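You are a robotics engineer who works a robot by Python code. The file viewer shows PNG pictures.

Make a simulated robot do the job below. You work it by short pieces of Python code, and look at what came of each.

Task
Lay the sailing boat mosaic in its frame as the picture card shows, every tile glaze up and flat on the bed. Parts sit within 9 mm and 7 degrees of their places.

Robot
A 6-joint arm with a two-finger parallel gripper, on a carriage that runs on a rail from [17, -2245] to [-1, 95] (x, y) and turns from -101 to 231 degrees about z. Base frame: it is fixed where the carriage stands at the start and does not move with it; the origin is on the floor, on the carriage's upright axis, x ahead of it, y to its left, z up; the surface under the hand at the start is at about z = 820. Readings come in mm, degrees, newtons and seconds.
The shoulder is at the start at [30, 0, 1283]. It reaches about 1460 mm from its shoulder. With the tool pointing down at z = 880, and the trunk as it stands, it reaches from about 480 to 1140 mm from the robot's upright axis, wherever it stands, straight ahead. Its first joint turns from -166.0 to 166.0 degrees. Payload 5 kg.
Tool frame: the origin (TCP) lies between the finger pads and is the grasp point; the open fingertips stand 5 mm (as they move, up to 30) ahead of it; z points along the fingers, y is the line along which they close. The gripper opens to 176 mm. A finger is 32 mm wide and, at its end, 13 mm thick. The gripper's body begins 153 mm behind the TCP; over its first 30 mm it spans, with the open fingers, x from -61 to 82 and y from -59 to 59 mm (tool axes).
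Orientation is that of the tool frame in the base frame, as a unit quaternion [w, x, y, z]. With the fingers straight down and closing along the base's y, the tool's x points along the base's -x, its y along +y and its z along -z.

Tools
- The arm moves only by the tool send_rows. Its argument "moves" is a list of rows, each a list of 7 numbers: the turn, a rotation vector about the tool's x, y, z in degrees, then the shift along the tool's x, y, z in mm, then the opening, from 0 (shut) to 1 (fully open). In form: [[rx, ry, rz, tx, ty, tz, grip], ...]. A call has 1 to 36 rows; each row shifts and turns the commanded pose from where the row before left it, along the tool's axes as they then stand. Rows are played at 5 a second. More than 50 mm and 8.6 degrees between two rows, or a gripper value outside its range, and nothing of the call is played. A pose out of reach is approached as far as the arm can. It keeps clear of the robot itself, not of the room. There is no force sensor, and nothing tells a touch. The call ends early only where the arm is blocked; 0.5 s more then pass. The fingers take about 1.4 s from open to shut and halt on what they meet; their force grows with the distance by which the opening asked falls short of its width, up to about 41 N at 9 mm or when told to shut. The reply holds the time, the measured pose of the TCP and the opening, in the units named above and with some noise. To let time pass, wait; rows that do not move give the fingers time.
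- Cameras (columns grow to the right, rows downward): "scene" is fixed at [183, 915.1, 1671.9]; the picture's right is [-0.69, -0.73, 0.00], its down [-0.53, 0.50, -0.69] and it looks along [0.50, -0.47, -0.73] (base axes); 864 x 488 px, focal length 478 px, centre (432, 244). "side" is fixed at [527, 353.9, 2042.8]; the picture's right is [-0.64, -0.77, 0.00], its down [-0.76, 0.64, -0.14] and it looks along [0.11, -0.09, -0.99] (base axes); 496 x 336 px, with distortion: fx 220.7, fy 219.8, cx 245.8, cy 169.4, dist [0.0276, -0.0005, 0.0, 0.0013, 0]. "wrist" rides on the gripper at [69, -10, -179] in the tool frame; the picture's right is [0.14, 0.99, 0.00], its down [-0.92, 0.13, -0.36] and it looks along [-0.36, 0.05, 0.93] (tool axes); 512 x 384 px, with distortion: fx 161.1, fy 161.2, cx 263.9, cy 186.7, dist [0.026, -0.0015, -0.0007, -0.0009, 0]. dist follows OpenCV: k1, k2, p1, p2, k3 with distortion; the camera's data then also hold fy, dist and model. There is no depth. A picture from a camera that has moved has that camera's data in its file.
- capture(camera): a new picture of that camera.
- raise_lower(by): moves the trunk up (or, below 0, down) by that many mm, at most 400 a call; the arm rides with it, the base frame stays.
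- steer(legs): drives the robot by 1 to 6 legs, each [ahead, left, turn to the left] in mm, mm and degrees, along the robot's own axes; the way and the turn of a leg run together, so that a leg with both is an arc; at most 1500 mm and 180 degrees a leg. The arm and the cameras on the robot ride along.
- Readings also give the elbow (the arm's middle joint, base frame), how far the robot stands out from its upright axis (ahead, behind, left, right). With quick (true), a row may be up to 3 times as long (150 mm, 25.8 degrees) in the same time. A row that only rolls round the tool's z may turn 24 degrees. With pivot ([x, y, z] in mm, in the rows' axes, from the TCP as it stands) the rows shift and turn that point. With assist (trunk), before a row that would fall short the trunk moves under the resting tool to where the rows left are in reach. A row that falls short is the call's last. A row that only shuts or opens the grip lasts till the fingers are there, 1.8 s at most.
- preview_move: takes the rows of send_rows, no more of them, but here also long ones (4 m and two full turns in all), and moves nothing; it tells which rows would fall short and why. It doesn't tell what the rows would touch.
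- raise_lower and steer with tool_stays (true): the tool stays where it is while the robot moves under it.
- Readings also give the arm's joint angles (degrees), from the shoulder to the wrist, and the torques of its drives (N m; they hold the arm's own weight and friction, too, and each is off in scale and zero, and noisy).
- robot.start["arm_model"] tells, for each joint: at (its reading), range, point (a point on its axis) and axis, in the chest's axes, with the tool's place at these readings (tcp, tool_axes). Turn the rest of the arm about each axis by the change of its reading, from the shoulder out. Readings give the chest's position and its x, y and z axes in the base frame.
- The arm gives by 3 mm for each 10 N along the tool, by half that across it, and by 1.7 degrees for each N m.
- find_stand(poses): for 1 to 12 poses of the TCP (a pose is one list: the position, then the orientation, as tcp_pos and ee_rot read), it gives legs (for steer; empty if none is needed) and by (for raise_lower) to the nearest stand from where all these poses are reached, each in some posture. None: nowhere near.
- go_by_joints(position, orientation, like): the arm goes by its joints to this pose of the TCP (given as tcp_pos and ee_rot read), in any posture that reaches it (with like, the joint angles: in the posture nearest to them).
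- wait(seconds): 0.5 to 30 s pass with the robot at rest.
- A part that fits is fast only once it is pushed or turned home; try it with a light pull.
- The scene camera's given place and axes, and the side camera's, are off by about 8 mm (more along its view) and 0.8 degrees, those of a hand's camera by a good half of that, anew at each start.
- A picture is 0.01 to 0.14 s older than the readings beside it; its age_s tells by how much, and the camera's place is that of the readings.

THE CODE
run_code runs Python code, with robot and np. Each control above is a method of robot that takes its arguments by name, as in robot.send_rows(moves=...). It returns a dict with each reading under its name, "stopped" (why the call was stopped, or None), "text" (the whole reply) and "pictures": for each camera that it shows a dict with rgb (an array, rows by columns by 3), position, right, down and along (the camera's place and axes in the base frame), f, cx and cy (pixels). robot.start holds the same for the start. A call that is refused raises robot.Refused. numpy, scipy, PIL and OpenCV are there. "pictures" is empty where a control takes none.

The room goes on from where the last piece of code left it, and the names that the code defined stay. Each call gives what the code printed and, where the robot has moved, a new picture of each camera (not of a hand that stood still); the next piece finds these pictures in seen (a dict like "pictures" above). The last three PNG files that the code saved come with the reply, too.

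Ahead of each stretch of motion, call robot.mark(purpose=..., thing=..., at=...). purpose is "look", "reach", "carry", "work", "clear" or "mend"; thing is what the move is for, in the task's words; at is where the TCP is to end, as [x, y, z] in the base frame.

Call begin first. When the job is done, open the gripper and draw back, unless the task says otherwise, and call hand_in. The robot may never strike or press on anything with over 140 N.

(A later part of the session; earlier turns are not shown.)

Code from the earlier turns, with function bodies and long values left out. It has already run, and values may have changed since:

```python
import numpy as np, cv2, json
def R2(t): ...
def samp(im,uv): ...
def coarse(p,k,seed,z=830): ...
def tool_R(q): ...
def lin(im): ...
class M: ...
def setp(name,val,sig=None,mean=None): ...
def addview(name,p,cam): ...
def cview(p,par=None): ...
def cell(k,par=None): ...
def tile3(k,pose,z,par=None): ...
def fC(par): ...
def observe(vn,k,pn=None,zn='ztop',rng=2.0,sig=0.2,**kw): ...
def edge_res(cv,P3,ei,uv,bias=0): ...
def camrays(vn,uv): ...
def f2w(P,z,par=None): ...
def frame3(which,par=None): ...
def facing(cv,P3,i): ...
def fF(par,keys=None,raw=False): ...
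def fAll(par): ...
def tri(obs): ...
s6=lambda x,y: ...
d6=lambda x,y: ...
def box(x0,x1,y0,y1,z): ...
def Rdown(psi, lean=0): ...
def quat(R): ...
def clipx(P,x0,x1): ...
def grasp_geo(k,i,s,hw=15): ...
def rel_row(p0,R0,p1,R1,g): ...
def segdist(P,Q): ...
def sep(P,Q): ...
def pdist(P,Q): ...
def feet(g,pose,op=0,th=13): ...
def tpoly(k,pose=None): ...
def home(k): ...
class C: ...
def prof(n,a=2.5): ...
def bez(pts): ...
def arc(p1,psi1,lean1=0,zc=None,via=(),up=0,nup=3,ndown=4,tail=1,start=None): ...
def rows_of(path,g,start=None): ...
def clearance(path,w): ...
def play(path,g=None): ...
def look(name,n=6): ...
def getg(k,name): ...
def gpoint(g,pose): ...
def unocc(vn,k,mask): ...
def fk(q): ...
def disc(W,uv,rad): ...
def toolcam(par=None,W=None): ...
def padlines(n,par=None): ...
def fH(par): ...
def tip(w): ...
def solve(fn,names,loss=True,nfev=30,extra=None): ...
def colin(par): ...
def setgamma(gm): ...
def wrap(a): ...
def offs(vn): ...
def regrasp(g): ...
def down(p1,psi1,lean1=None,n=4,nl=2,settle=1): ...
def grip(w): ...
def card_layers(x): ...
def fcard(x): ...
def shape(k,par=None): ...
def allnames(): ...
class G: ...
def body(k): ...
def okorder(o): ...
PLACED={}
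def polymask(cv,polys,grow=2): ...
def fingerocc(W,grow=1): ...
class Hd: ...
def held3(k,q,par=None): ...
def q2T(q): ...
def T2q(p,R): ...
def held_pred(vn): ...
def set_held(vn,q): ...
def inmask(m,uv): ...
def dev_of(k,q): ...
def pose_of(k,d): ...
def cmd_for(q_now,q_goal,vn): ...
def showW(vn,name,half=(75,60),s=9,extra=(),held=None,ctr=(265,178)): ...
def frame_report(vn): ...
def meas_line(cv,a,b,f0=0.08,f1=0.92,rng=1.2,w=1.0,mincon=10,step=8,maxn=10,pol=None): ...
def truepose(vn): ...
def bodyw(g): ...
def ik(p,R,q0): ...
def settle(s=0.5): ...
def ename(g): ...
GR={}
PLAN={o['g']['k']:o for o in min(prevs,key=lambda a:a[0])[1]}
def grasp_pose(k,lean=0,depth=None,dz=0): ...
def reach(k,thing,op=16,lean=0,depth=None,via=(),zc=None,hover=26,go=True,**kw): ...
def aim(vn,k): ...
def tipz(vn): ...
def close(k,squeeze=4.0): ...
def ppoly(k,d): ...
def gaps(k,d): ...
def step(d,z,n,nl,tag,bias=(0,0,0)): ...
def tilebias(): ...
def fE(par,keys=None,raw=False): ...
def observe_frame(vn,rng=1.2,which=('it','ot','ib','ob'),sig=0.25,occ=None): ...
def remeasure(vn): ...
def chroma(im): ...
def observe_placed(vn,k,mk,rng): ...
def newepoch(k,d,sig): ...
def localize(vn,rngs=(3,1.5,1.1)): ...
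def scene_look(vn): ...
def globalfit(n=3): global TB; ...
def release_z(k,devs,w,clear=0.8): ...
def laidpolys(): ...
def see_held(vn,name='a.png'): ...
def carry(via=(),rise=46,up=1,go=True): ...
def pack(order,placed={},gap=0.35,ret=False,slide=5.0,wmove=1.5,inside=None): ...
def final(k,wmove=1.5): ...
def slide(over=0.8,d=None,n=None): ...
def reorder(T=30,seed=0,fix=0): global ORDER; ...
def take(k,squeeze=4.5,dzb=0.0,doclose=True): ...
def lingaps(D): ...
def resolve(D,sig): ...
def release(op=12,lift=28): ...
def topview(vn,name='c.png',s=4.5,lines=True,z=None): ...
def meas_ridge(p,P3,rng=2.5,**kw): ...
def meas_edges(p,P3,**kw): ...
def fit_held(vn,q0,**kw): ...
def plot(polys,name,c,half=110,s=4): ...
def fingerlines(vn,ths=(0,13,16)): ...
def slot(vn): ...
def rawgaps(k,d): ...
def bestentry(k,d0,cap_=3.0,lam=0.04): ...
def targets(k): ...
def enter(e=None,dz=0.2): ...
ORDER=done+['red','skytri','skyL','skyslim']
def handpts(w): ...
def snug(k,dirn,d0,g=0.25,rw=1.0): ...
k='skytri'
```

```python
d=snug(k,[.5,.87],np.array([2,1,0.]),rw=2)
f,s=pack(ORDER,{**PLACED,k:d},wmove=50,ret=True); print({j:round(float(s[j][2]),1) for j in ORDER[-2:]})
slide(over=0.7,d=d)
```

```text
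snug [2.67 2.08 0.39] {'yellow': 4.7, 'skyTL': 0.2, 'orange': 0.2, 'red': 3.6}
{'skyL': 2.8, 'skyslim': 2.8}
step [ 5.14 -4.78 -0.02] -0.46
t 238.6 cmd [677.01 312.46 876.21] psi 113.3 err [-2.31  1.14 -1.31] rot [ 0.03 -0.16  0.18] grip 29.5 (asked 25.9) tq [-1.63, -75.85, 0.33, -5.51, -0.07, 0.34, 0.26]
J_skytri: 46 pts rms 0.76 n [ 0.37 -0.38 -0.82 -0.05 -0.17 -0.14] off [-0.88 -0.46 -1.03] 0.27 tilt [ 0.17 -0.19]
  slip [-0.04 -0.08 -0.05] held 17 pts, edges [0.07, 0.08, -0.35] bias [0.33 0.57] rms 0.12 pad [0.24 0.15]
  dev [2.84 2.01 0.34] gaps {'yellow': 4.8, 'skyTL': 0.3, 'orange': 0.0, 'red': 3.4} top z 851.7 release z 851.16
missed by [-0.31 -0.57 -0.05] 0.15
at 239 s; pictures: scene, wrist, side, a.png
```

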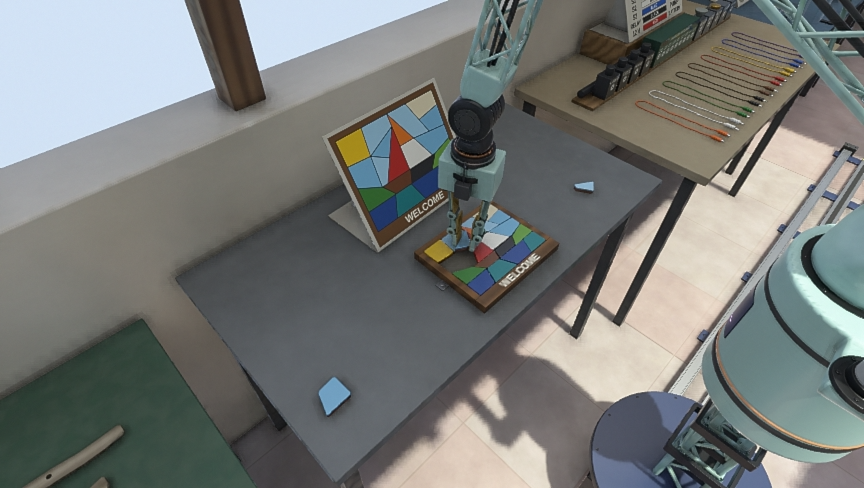

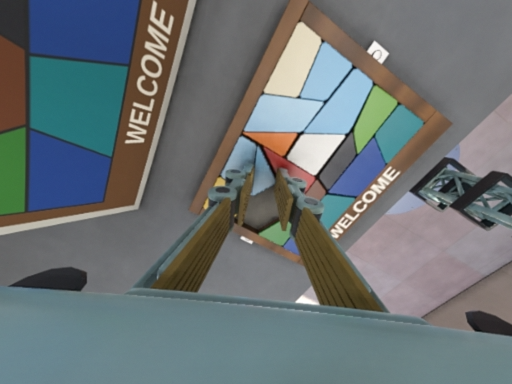

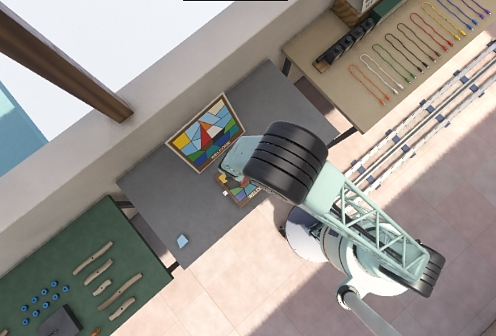

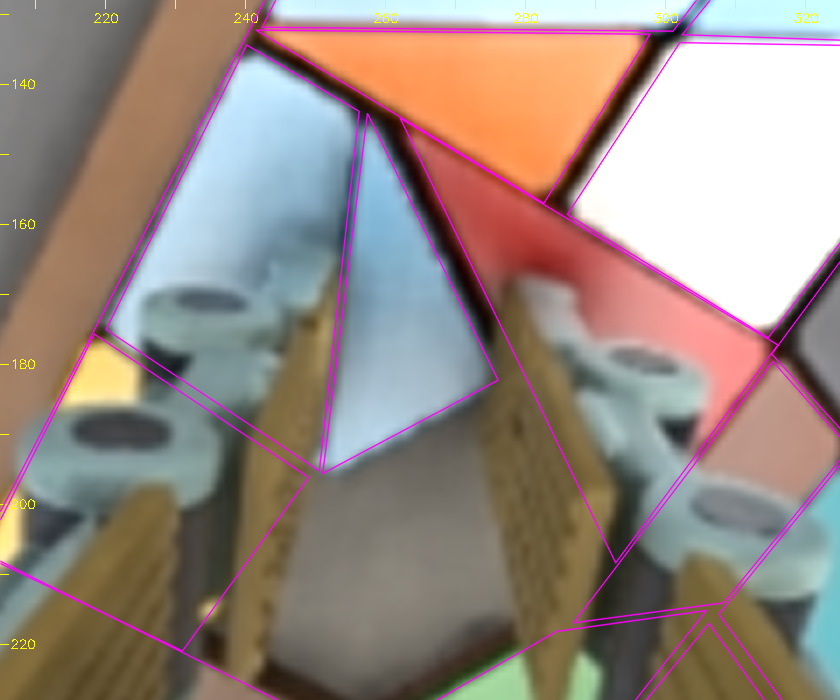

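```python
release()
for o in (['skyL','skyslim'],['skyslim','skyL']):
    f,s=pack([j for j in ORDER if j in PLACED]+o,PLACED,wmove=50,ret=True); print({j:round(float(s[j][2]),1) for j in o})
k='skyL'; print(PLAN[k]); pa=reach(k,'sky-blue tile',op=18,zc=C.p[2]+6,go=False)
r=robot.preview_move(moves=rows_of(pa+[(pa[-1][0]-[0,0,26],*pa[-1][1:])],np.full(len(pa)+1,0.3))); print(r['text'])
```

```text
t 240.6 cmd [677.01 312.46 904.21] psi 113.3 err [-4.51 -0.26 -1.61] rot [ 0.03 -0.16  0.18] grip 41.1 (asked 41.5) tq [-0.67, -73.58, -0.19, -5.41, -0.38, 0.0, 0.42]
R_skytri: 51 pts rms 0.80 n [ 0.51 -0.43 -0.24  0.05 -0.04 -0.09] off [-1.63 -1.22 -1.62] 0.27 tilt [ 0.05 -0.21]
skytri lies at [2.86 2.05 0.61] {'yellow': 4.9, 'skyTL': 0.6, 'orange': 0.4, 'red': 2.9}
{'skyL': 2.7, 'skyslim': 2.8}
{'skyslim': 2.8, 'skyL': 2.2}
{'g': {'k': 'skyL', 'i': 1, 's': np.float64(8.0), 'an': np.float64(-24.623564786163612), 'w': np.float64(54.60941886610365), 'cen': array([8.88, 0.18]), 'marg': np.float64(10.1040131702407), 'wedge': 0, 'par': np.False_, 'xc': np.float64(12.8959868297593), 'ab': (np.float64(-7.0), np.float64(23.0)), 'full': np.float64(54.60941886610365), 'off': np.float64(10.447993414879651), 'q': np.float64(6.705601975536105), 'wb': np.float64(55.07023878189894)}, 'psi': np.float64(-16.773367962262228), 'psi2': np.float64(65.77661161627356), 'room': np.float64(309.1245649945791), 'card': 319, 'wall': 446, 'cost': np.float64(-53.64481580428884)}
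{'card': 102, 'wall': 352, 'table2': 659, 'j7': (-93, 68), 'rows': 20} at the grasp {'card': 325, 'wall': 445, 'table2': 1086, 'j7': (68, 68), 'rows': 1}
every row is in reach
at 241 s; pictures: scene, wrist, side, b.png
```

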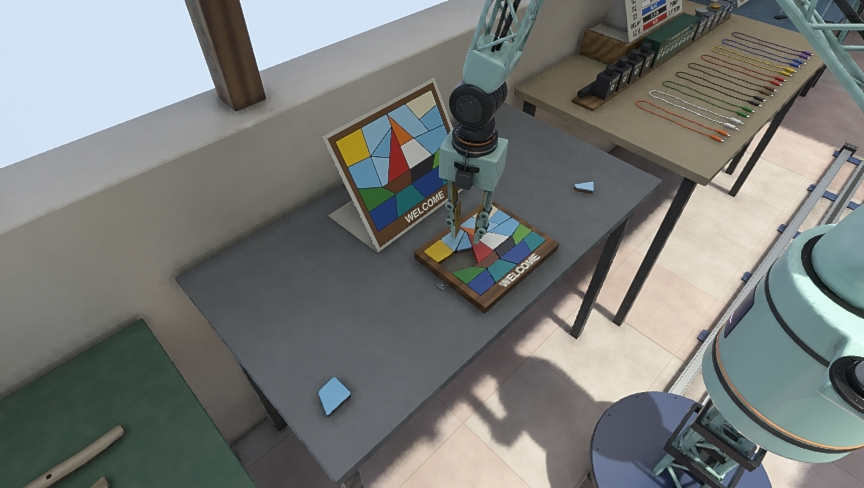

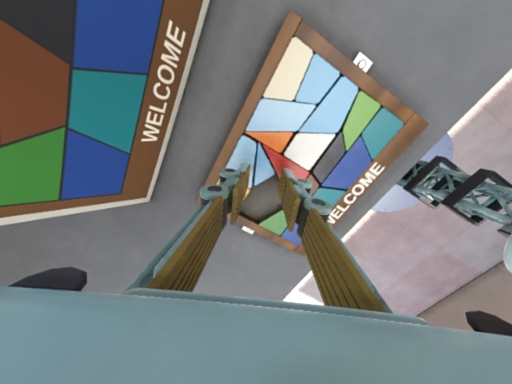

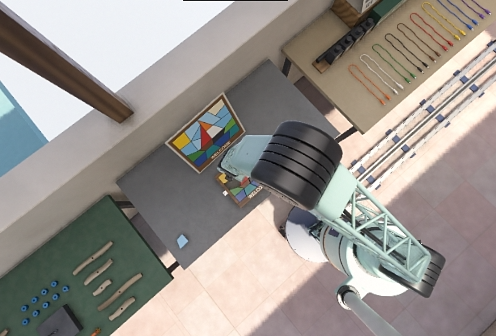

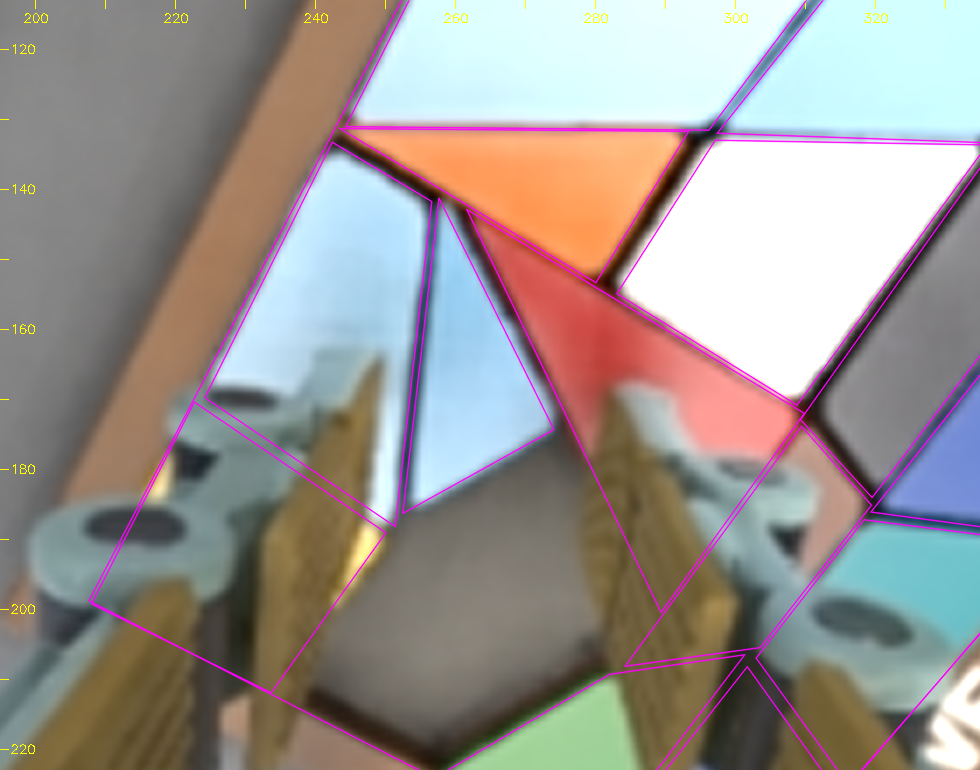

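```python
vn=reach(k,'sky-blue tile',op=18,zc=C.p[2]+6)
```

```text
{'card': 102, 'wall': 352, 'table2': 659, 'j7': (-93, 68), 'rows': 20} at the grasp {'card': 325, 'wall': 445, 'table2': 1086, 'j7': (68, 68), 'rows': 1}
t 244.8 cmd [581.24 763.96 882.97] psi -17.3 err [-1.74  0.34 -0.07] rot [-0.16 -0.32  0.01] grip 72.6 (asked 73.1) tq [-2.67, -89.2, 0.58, -11.41, -0.19, 0.02, 0.34]
A_skyL: 42 pts rms 0.58 n [-0.43 -0.01 -0.17  0.   -0.02  0.08] off [-1.56  0.23  0.18] 0.10 tilt [-0.03 -0.41]
tile moved by [-0.05  0.02  0.1 ] res [ 0.1  0.2  0.2  0.1  0.1 -0.  -0.   0.3  0.   0.1  0.1  0.4  0.   0.   0.1  0.   0.1  0.1  0.   0.1] off (array([-1.61,  0.25,  0.17]), np.float64(0.10943159057859475))
at 245 s; pictures: scene, wrist, side, a.png
```

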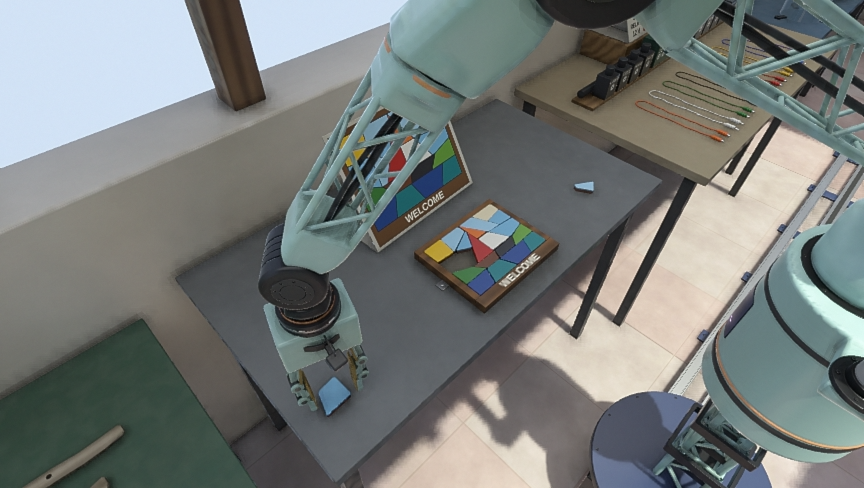

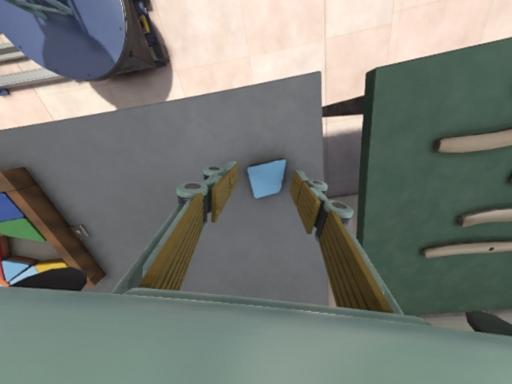

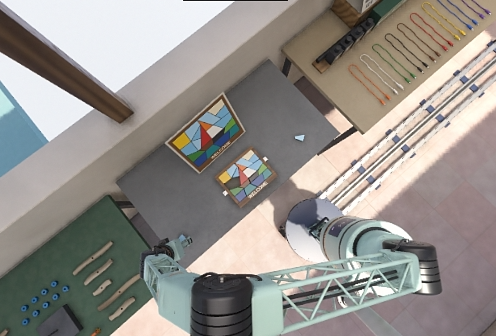

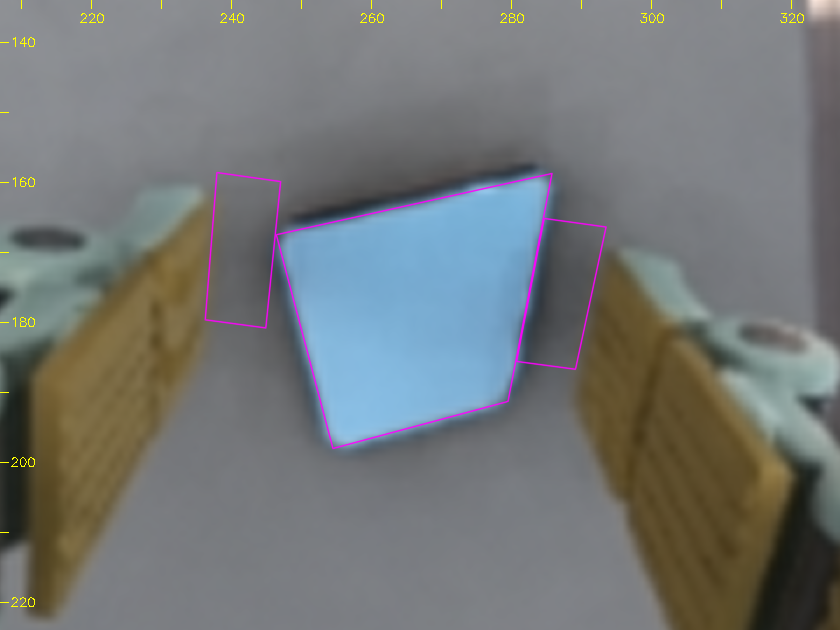

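```python
take('skyL',squeeze=5,dzb=0.8)
```

```text
t 245.9 cmd [582.8  763.72 857.61] psi -17.3 err [-2.2   1.18 -0.11] rot [-0.16 -0.32  0.13] grip 72.6 (asked 73.1) tq [-0.98, -88.32, 0.71, -11.13, -0.27, 0.21, 0.31]
B_skyL: 37 pts rms 0.76 n [ 1.67 -0.23 -0.53  0.02 -0.03 -0.04] off [-1.08  0.77 -0.09] 0.13 tilt [-0.02 -0.33]
at the grasp: error (tool axes) [-0.18  0.62 -0.54] yaw 0.02 depth 3.96
t 246.7 cmd [582.8  763.72 857.61] psi -17.3 err [-2.5   1.08 -0.51] rot [-0.05 -0.34  0.13] grip 53.5 (asked 49.1) tq [-0.38, -90.0, 0.95, -11.76, -0.46, 0.27, 0.32]
width model 55.07 read 53.5
shifted by [ 0.01 -0.29  0.21] held 28 pts, edges [0.09, None, 0.04, -0.14] bias [0.22 0.34] rms 0.15 pad [ 0.19 -0.19] depth 4.35
at 247 s; pictures: scene, wrist, side, a.png
```

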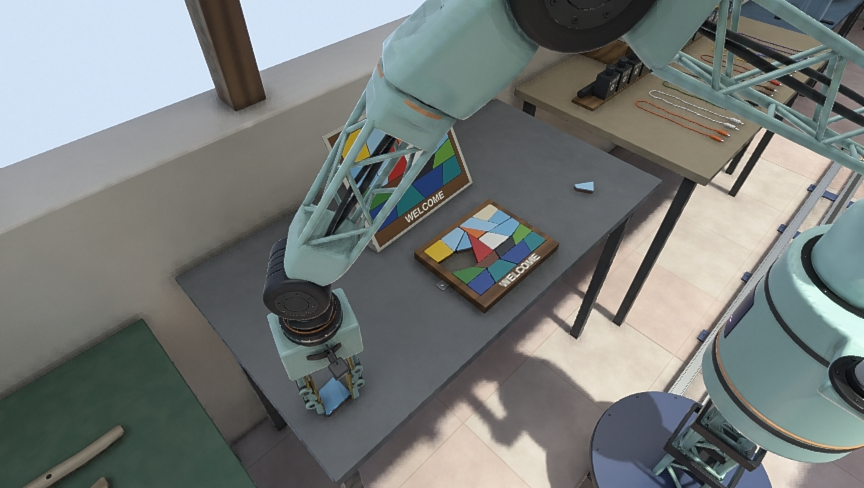

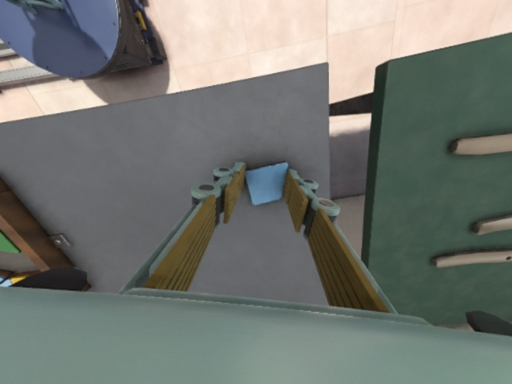

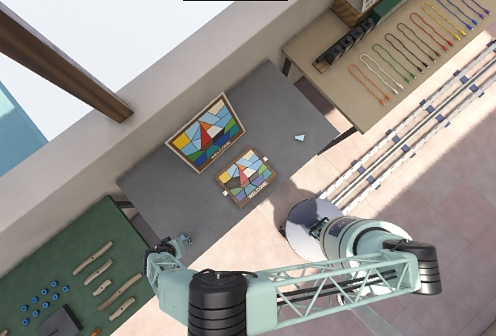

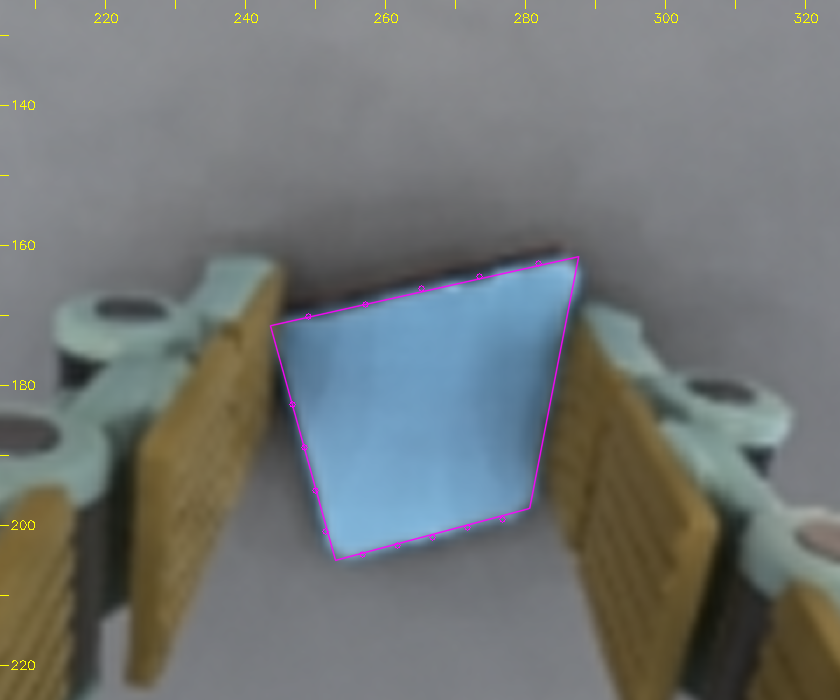

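```python
C.offF=np.array([-1.0,-0.6,-1.3]); carry()
```

```text
entry clearances {'skyL': 2.7, 'skyslim': 2.8}
final [-0.37 -1.21  0.38] {'yellow': 3.1, 'skyTL': 2.8, 'dgreen': 0.6, 'brown': 3.2, 'skytri': 5.9, 'L': 0.4} entry [ 4.63 -1.21  0.38] {'yellow': 2.8, 'skyTL': 1.7, 'dgreen': 2.6, 'brown': 2.3, 'skytri': 2.5, 'L': 5.4} pushes {}
entry [ 4.11 -1.45  0.38] {'yellow': 3.1, 'skyTL': 2.0, 'dgreen': 2.2, 'brown': 2.1, 'skytri': 2.9, 'L': 4.9}
release z 849.3959214641794
{'card': 122, 'wall': 373, 'table2': 687, 'j7': (-43, 68), 'rows': 16}
t 250.2 cmd [652.52 360.58 887.93] psi 66.2 err [-1.32 -0.68 -2.33] rot [-0.1  -0.06  0.13] grip 53.5 (asked 49.1) tq [-0.8, -76.0, 0.71, -5.75, -0.3, 0.25, 0.17]
H_skyL: 44 pts rms 0.56 n [-0.33  0.46  0.64  0.02 -0.09 -0.08] off [-0.37 -2.22 -2.64] 0.11 tilt [ 0.05 -0.17]
  laid tiles changed {'orange': [-0.0, 1.0, 0.1]}
  slip [-0.06 -0.03 -0.05] held 28 pts, edges [0.1, None, 0.04, -0.19] bias [0.19 0.45] rms 0.21 pad [ 0.24 -0.14]
  dev [ 5.92 -0.73  0.34] gaps {'yellow': 2.2, 'skyTL': 1.2, 'dgreen': 3.6, 'brown': 2.8, 'skytri': 1.4, 'L': 6.8} top z 859.51 release z 849.4
at 250 s; pictures: scene, wrist, side, a.png
```

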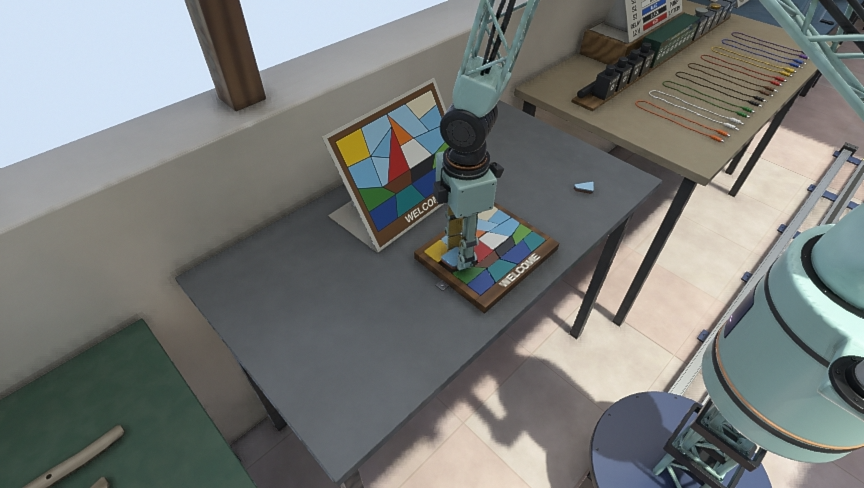

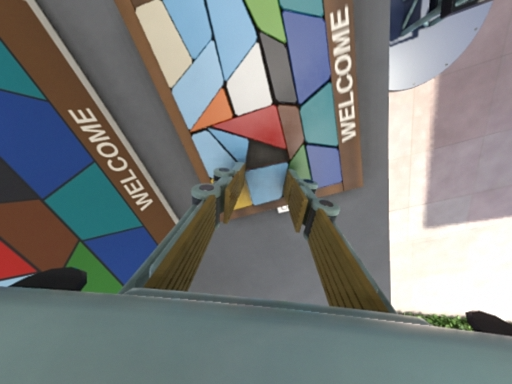

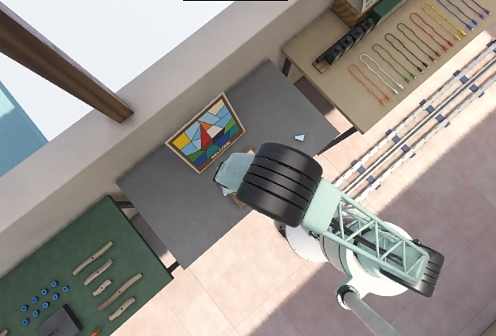

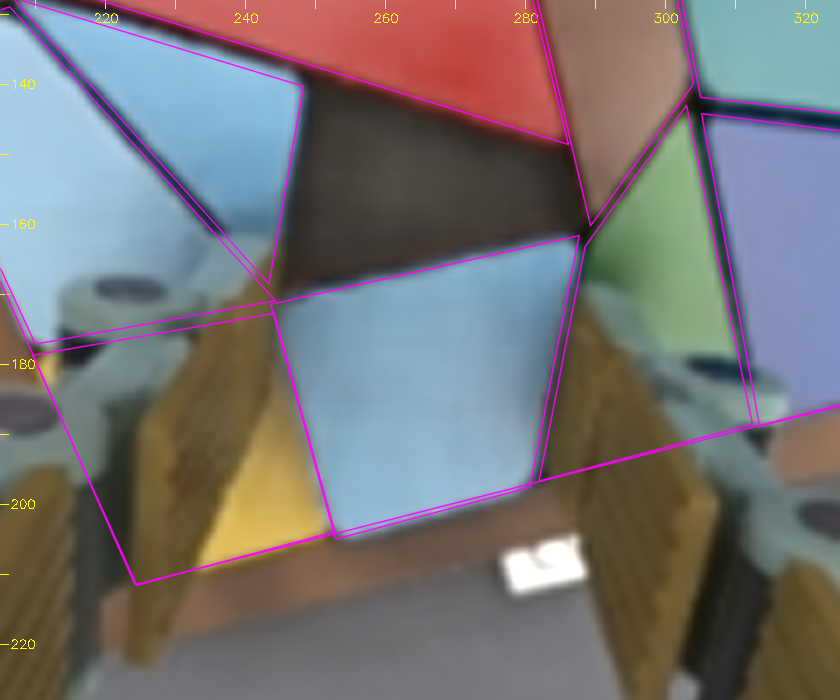

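```python
for e in ([4.2,-1.45,.38],[5,-1.45,.38],[3.2,-1.45,.38]): print(e,gaps(k,np.array(e)))
enter([4.7,-1.45,0.38])
```

```text
[4.2, -1.45, 0.38] {'yellow': 3.1, 'skyTL': 2.0, 'dgreen': 2.3, 'brown': 2.1, 'skytri': 2.8, 'L': 5.0}
[5, -1.45, 0.38] {'yellow': 3.0, 'skyTL': 1.9, 'dgreen': 2.6, 'brown': 2.1, 'skytri': 2.5, 'L': 5.8}
[3.2, -1.45, 0.38] {'yellow': 3.1, 'skyTL': 2.0, 'dgreen': 1.9, 'brown': 2.1, 'skytri': 3.3, 'L': 4.0}
step [ -0.61   0.97 -11.19] 0.08
t 251.1 cmd [651.91 361.55 876.75] psi 66.3 err [-4.01  0.85 -1.15] rot [ 0.06 -0.1  -0.1 ] grip 53.5 (asked 49.1) tq [-1.51, -72.21, 0.3, -4.02, -1.15, 0.36, 0.68]
I_skyL: 45 pts rms 0.56 n [ 0.57 -0.14 -0.12  0.01 -0.04 -0.05] off [-1.88  0.08 -1.23] -0.02 tilt [ 0.12 -0.06]
  slip [ 0.19  0.05 -0.05] held 25 pts, edges [0.05, None, 0.01, -0.08] bias [0.14 0.43] rms 0.12 pad [ 0.09 -0.09]
  dev [ 2.58 -2.62  0.28] gaps {'yellow': 4.2, 'skyTL': 3.3, 'dgreen': 0.4, 'brown': 0.9, 'skytri': 4.6, 'L': 3.5} top z 849.75 release z 849.4
missed by [-2.12 -1.17 -0.1 ] 0.15
at 251 s; pictures: scene, wrist, side, a.png
```

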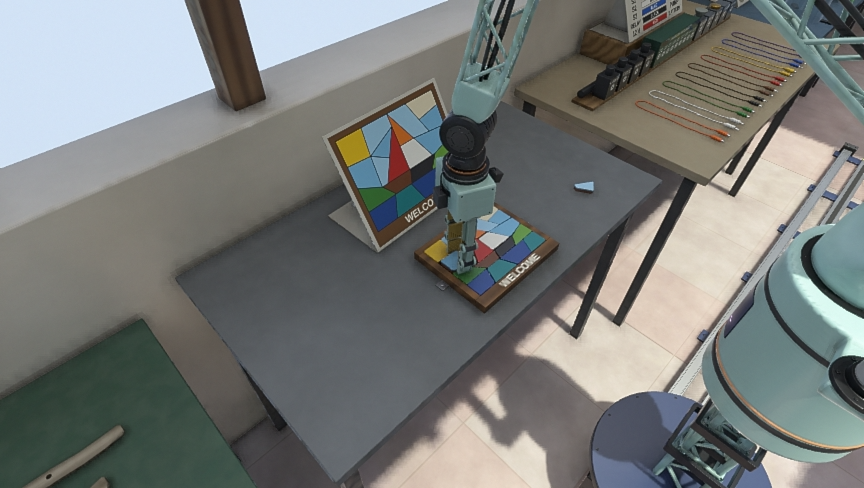

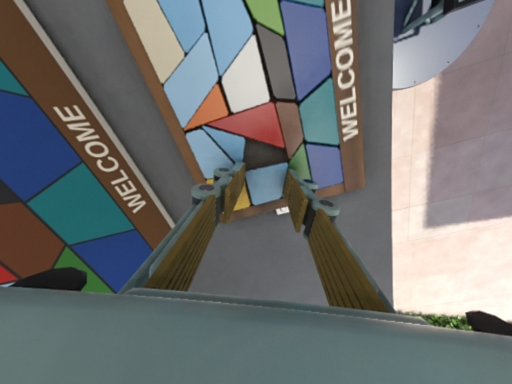

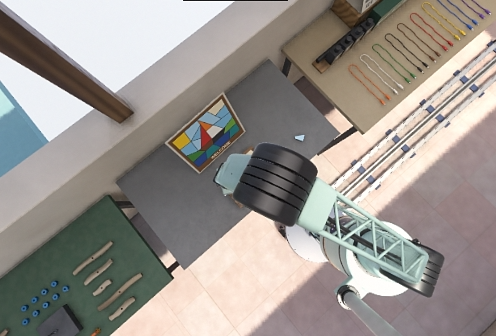

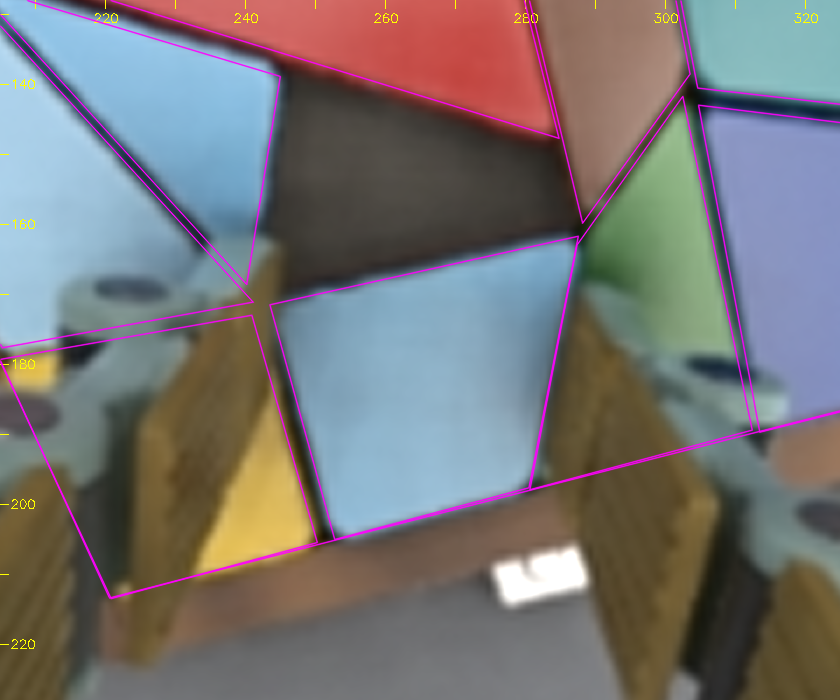

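```python
d=np.array([-0.8,0.2,0.1]); print(gaps(k,d)); slide(over=0.7,d=d)
```

```text
{'yellow': 1.5, 'skyTL': 2.3, 'dgreen': 1.4, 'brown': 4.6, 'skytri': 5.6, 'L': 0.3}
step [ 3.19  3.95 -0.  ] -0.35
t 251.8 cmd [655.1  365.49 876.75] psi 65.9 err [-4.1   1.31 -1.85] rot [-0.16  0.03  0.41] grip 53.5 (asked 49.1) tq [-3.44, -74.81, 1.05, -6.16, -0.68, -0.24, 0.66]
J_skyL: 46 pts rms 0.50 n [-0.32  0.03  0.34  0.04 -0.06 -0.06] off [-2.66 -0.16 -1.17] 0.41 tilt [0.01 0.09]
  slip [-0.07  0.03  0.01] held 28 pts, edges [0.07, None, 0.01, -0.08] bias [0.11 0.48] rms 0.21 pad [ 0.17 -0.1 ]
  dev [-1.15 -0.26  0.33] gaps {'yellow': 2.2, 'skyTL': 2.9, 'dgreen': 1.1, 'brown': 4.5, 'skytri': 6.2, 'L': -0.3} top z 849.79 release z 849.4
missed by [ 0.19 -0.91  0.23] 0.04
at 252 s; pictures: scene, wrist, side, a.png
```

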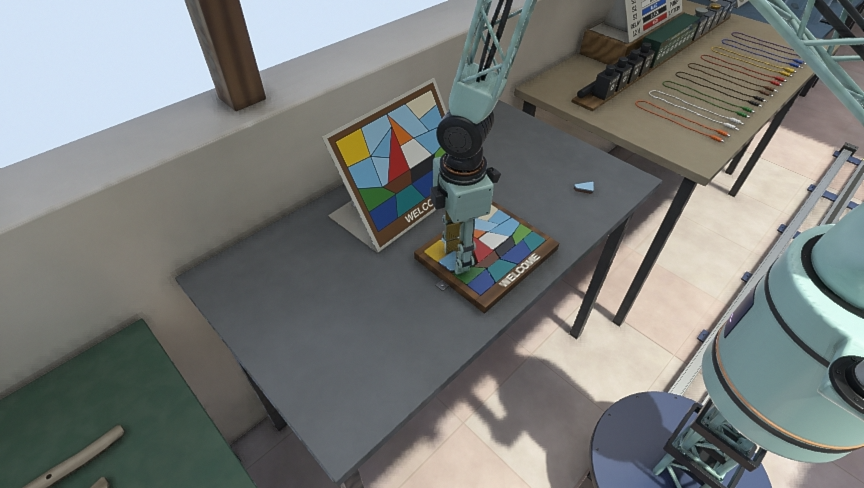

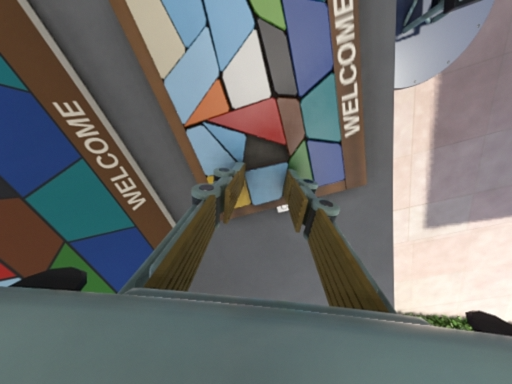

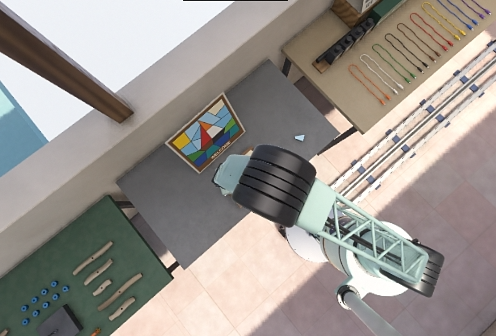

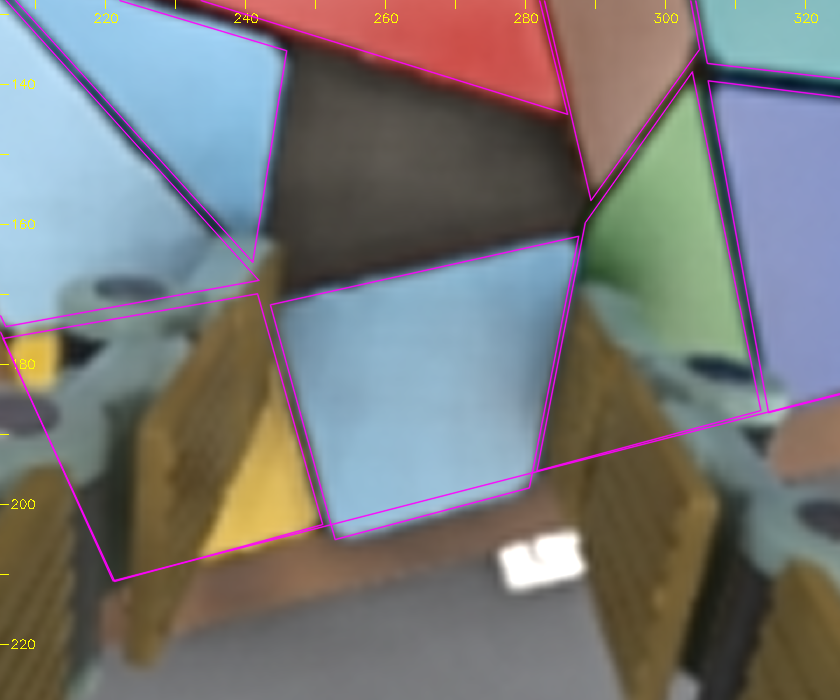

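```python
release(); topview('R_skyL','c.png')
k='skyslim'; Hd.e=np.zeros(3); e=bestentry(k,np.zeros(3),cap_=5,lam=0.02)
print(PLAN[k]); 
for g in GR[k]: print(ename(g),{a:round(float(g[a]),1) for a in('s','an','w','marg','par','off')},'psi',round(wrap(M.par['t_'+k][2]+g['an'])),'psi2',round(wrap(-89.6+g['an'])))
```

```text
t 253.8 cmd [655.1  365.49 904.75] psi 65.9 err [-1.3  -0.79 -2.85] rot [0.   0.   0.25] grip 65.2 (asked 65.5) tq [-0.32, -73.84, -0.16, -6.44, -0.38, 0.06, 0.42]
R_skyL: 54 pts rms 0.48 n [-0.56 -0.53 -1.03  0.07  0.01 -0.03] off [-0.28 -1.27 -2.73] 0.33 tilt [ 0.03 -0.06]
  laid tiles changed {'skyL': [1.5, -0.1, 0.1]}
skyL lies at [ 0.51 -0.35  0.28] {'yellow': 2.1, 'skyTL': 1.5, 'dgreen': 1.7, 'brown': 3.4, 'skytri': 4.6, 'L': 1.4}
entry [ 2.44 -0.4   0.29] {'yellow': 4.7, 'skyTL': 2.4, 'dgreen': 3.5, 'brown': 2.5, 'red': 2.6, 'skytri': 2.8, 'skyL': 2.9}
{'g': {'k': 'skyslim', 'i': 3, 's': np.float64(1.0), 'an': np.float64(150.52934109984454), 'w': np.float64(52.58061518916247), 'cen': array([-3.71, -4.52]), 'marg': np.float64(12.820152482109785), 'wedge': 0, 'par': np.False_, 'xc': np.float64(-1.1798475178902144), 'ab': (np.float64(-14.0), np.float64(16.0)), 'full': np.float64(52.58061518916247), 'off': np.float64(0.08992375894510718), 'q': np.float64(9.953022872316469), 'wb': np.float64(53.006138164020754)}, 'psi': np.float64(-56.13657117600087), 'psi2': np.float64(60.929517502281726), 'room': np.float64(200.83750344799722), 'card': 225, 'wall': 424, 'cost': np.float64(-79.62418297853175)}
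BH {'s': -7.0, 'an': -93.8, 'w': 36.0, 'marg': 10.3, 'par': 0.0, 'off': 9.3} psi 59 psi2 177
HG {'s': -3.0, 'an': 0.0, 'w': 58.2, 'marg': 3.9, 'par': 0.0, 'off': 6.9} psi 153 psi2 -90
FB {'s': 1.0, 'an': 150.5, 'w': 52.6, 'marg': 12.8, 'par': 0.0, 'off': 0.1} psi -56 psi2 61
at 254 s; pictures: scene, wrist, side, b.png, c.png
```

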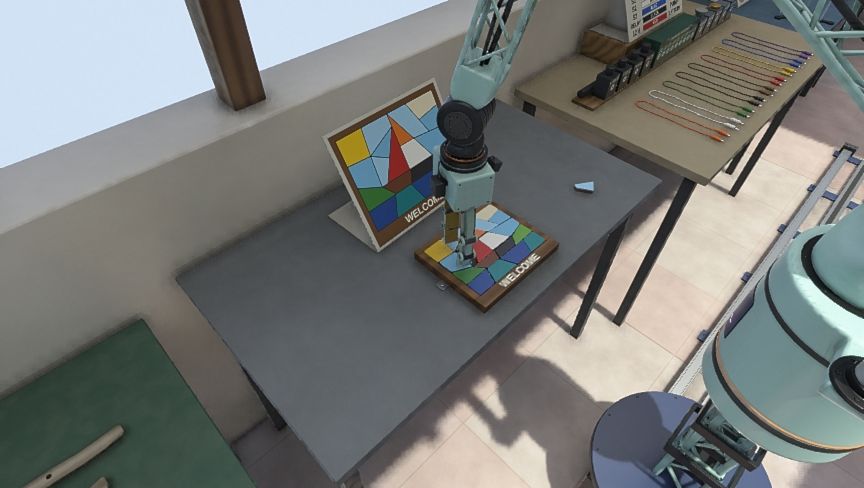

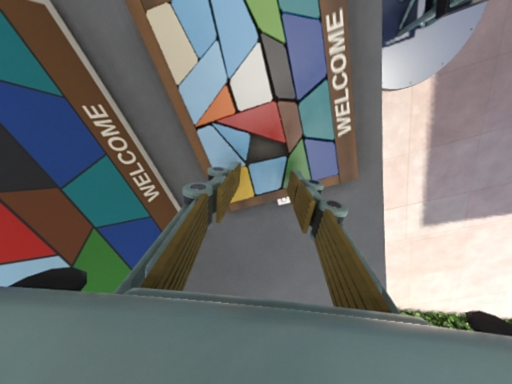

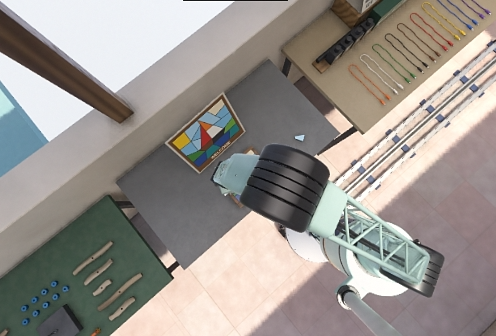

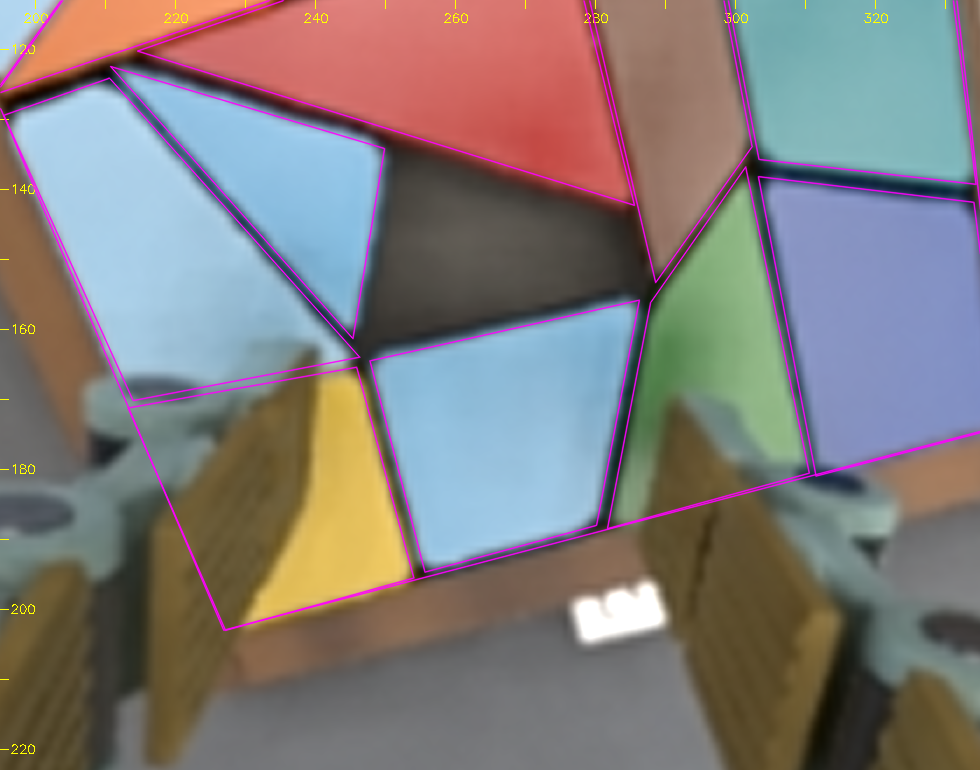

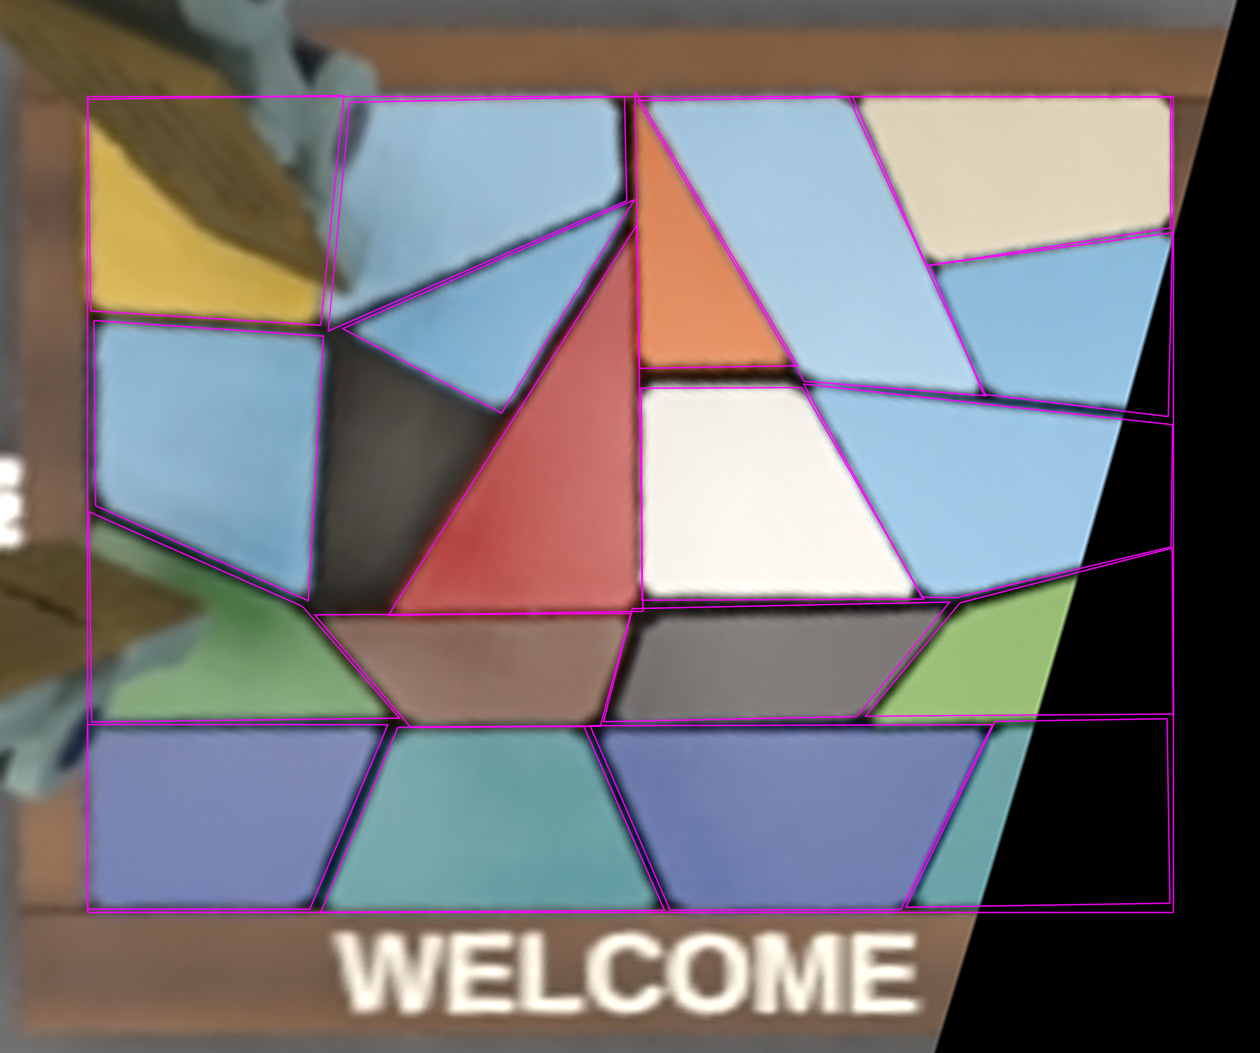

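```python
vn=reach(k,'sky-blue tile',op=16,zc=C.p[2]+6); print(C.r['joint angles'])
```

```text
{'card': 122, 'wall': 371, 'table2': 251, 'j7': (-41, 38), 'rows': 19} at the grasp {'card': 237, 'wall': 424, 'table2': 246, 'j7': (38, 38), 'rows': 1}
t 257.9 cmd [610.32 -96.34 883.  ] psi -56.2 err [-1.42 -0.56 -0.4 ] rot [-0.1   0.05  0.24] grip 69.1 (asked 69.0) tq [-0.66, -69.29, 0.63, -3.73, 0.08, 0.03, 0.06]
A_skyslim: 35 pts rms 0.56 n [ 1.35  0.43  0.4  -0.03  0.02  0.06] off [ 0.27  0.33 -1.96] 0.21 tilt [ 0.03 -0.11]
tile moved by [-0.02 -0.01  0.01] res [ 0.2  0.2  0.1  0.   0.1 -0.3  0.1  0.1  0.1  0.2  0.2  0.1  0.   0.2  0.1  0.2] off (array([ 0.25,  0.32, -1.95]), np.float64(0.20751317775520306))
[18.0, 48.8, 0.0, 125.5, 0.2, 5.7, 37.8]
at 258 s; pictures: scene, wrist, side, a.png
```

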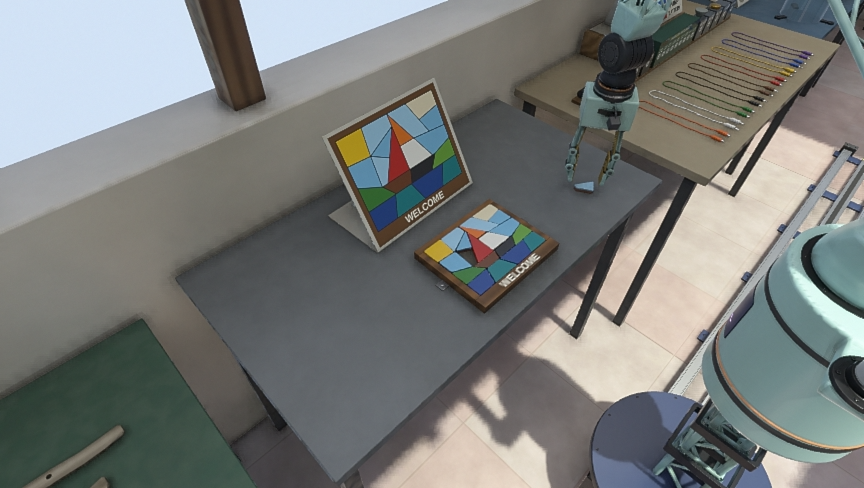

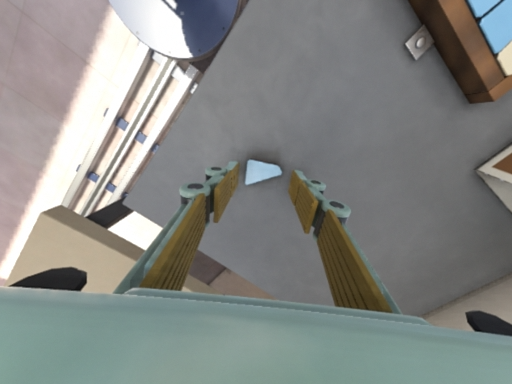

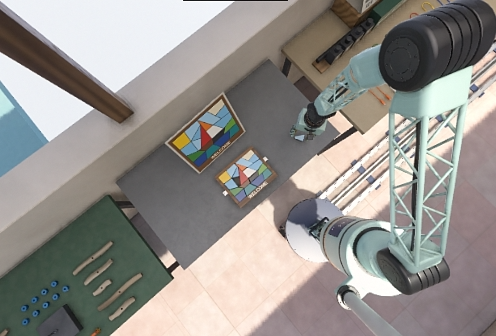

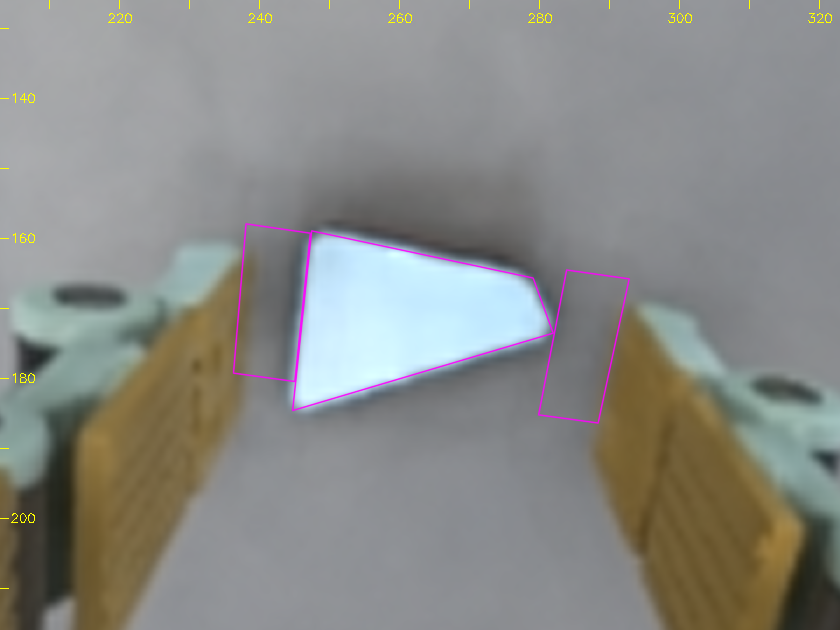

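```python
take('skyslim',dzb=0.2)
```

```text
t 259.2 cmd [610.05 -96.67 859.15] psi -56.4 err [-2.35  0.87 -1.75] rot [-0.1   0.05 -0.18] grip 69.1 (asked 69.0) tq [-0.94, -72.13, 0.93, -3.38, -0.28, 0.25, 0.3]
B_skyslim: 29 pts rms 0.57 n [ 0.52  0.23  0.78 -0.02 -0.01 -0.02] off [-1.16  0.37 -2.68] -0.04 tilt [-0.11 -0.15]
at the grasp: error (tool axes) [ 0.92 -1.18  0.53] yaw -0.24 depth 5.03
t 260.4 cmd [610.05 -96.67 859.15] psi -56.4 err [-2.35  0.97 -1.75] rot [-0.1   0.05 -0.18] grip 51.5 (asked 47.5) tq [-0.29, -72.27, 0.52, -2.35, -0.21, 0.45, 0.29]
width model 53.01 read 51.5
shifted by [-0.47 -0.33 -0.24] held 20 pts, edges [0.04, None, 0.03, None] bias [0.37 0.46] rms 0.08 pad [ 0.02 -0.01] depth 5.03
at 260 s; pictures: scene, wrist, side, a.png
```

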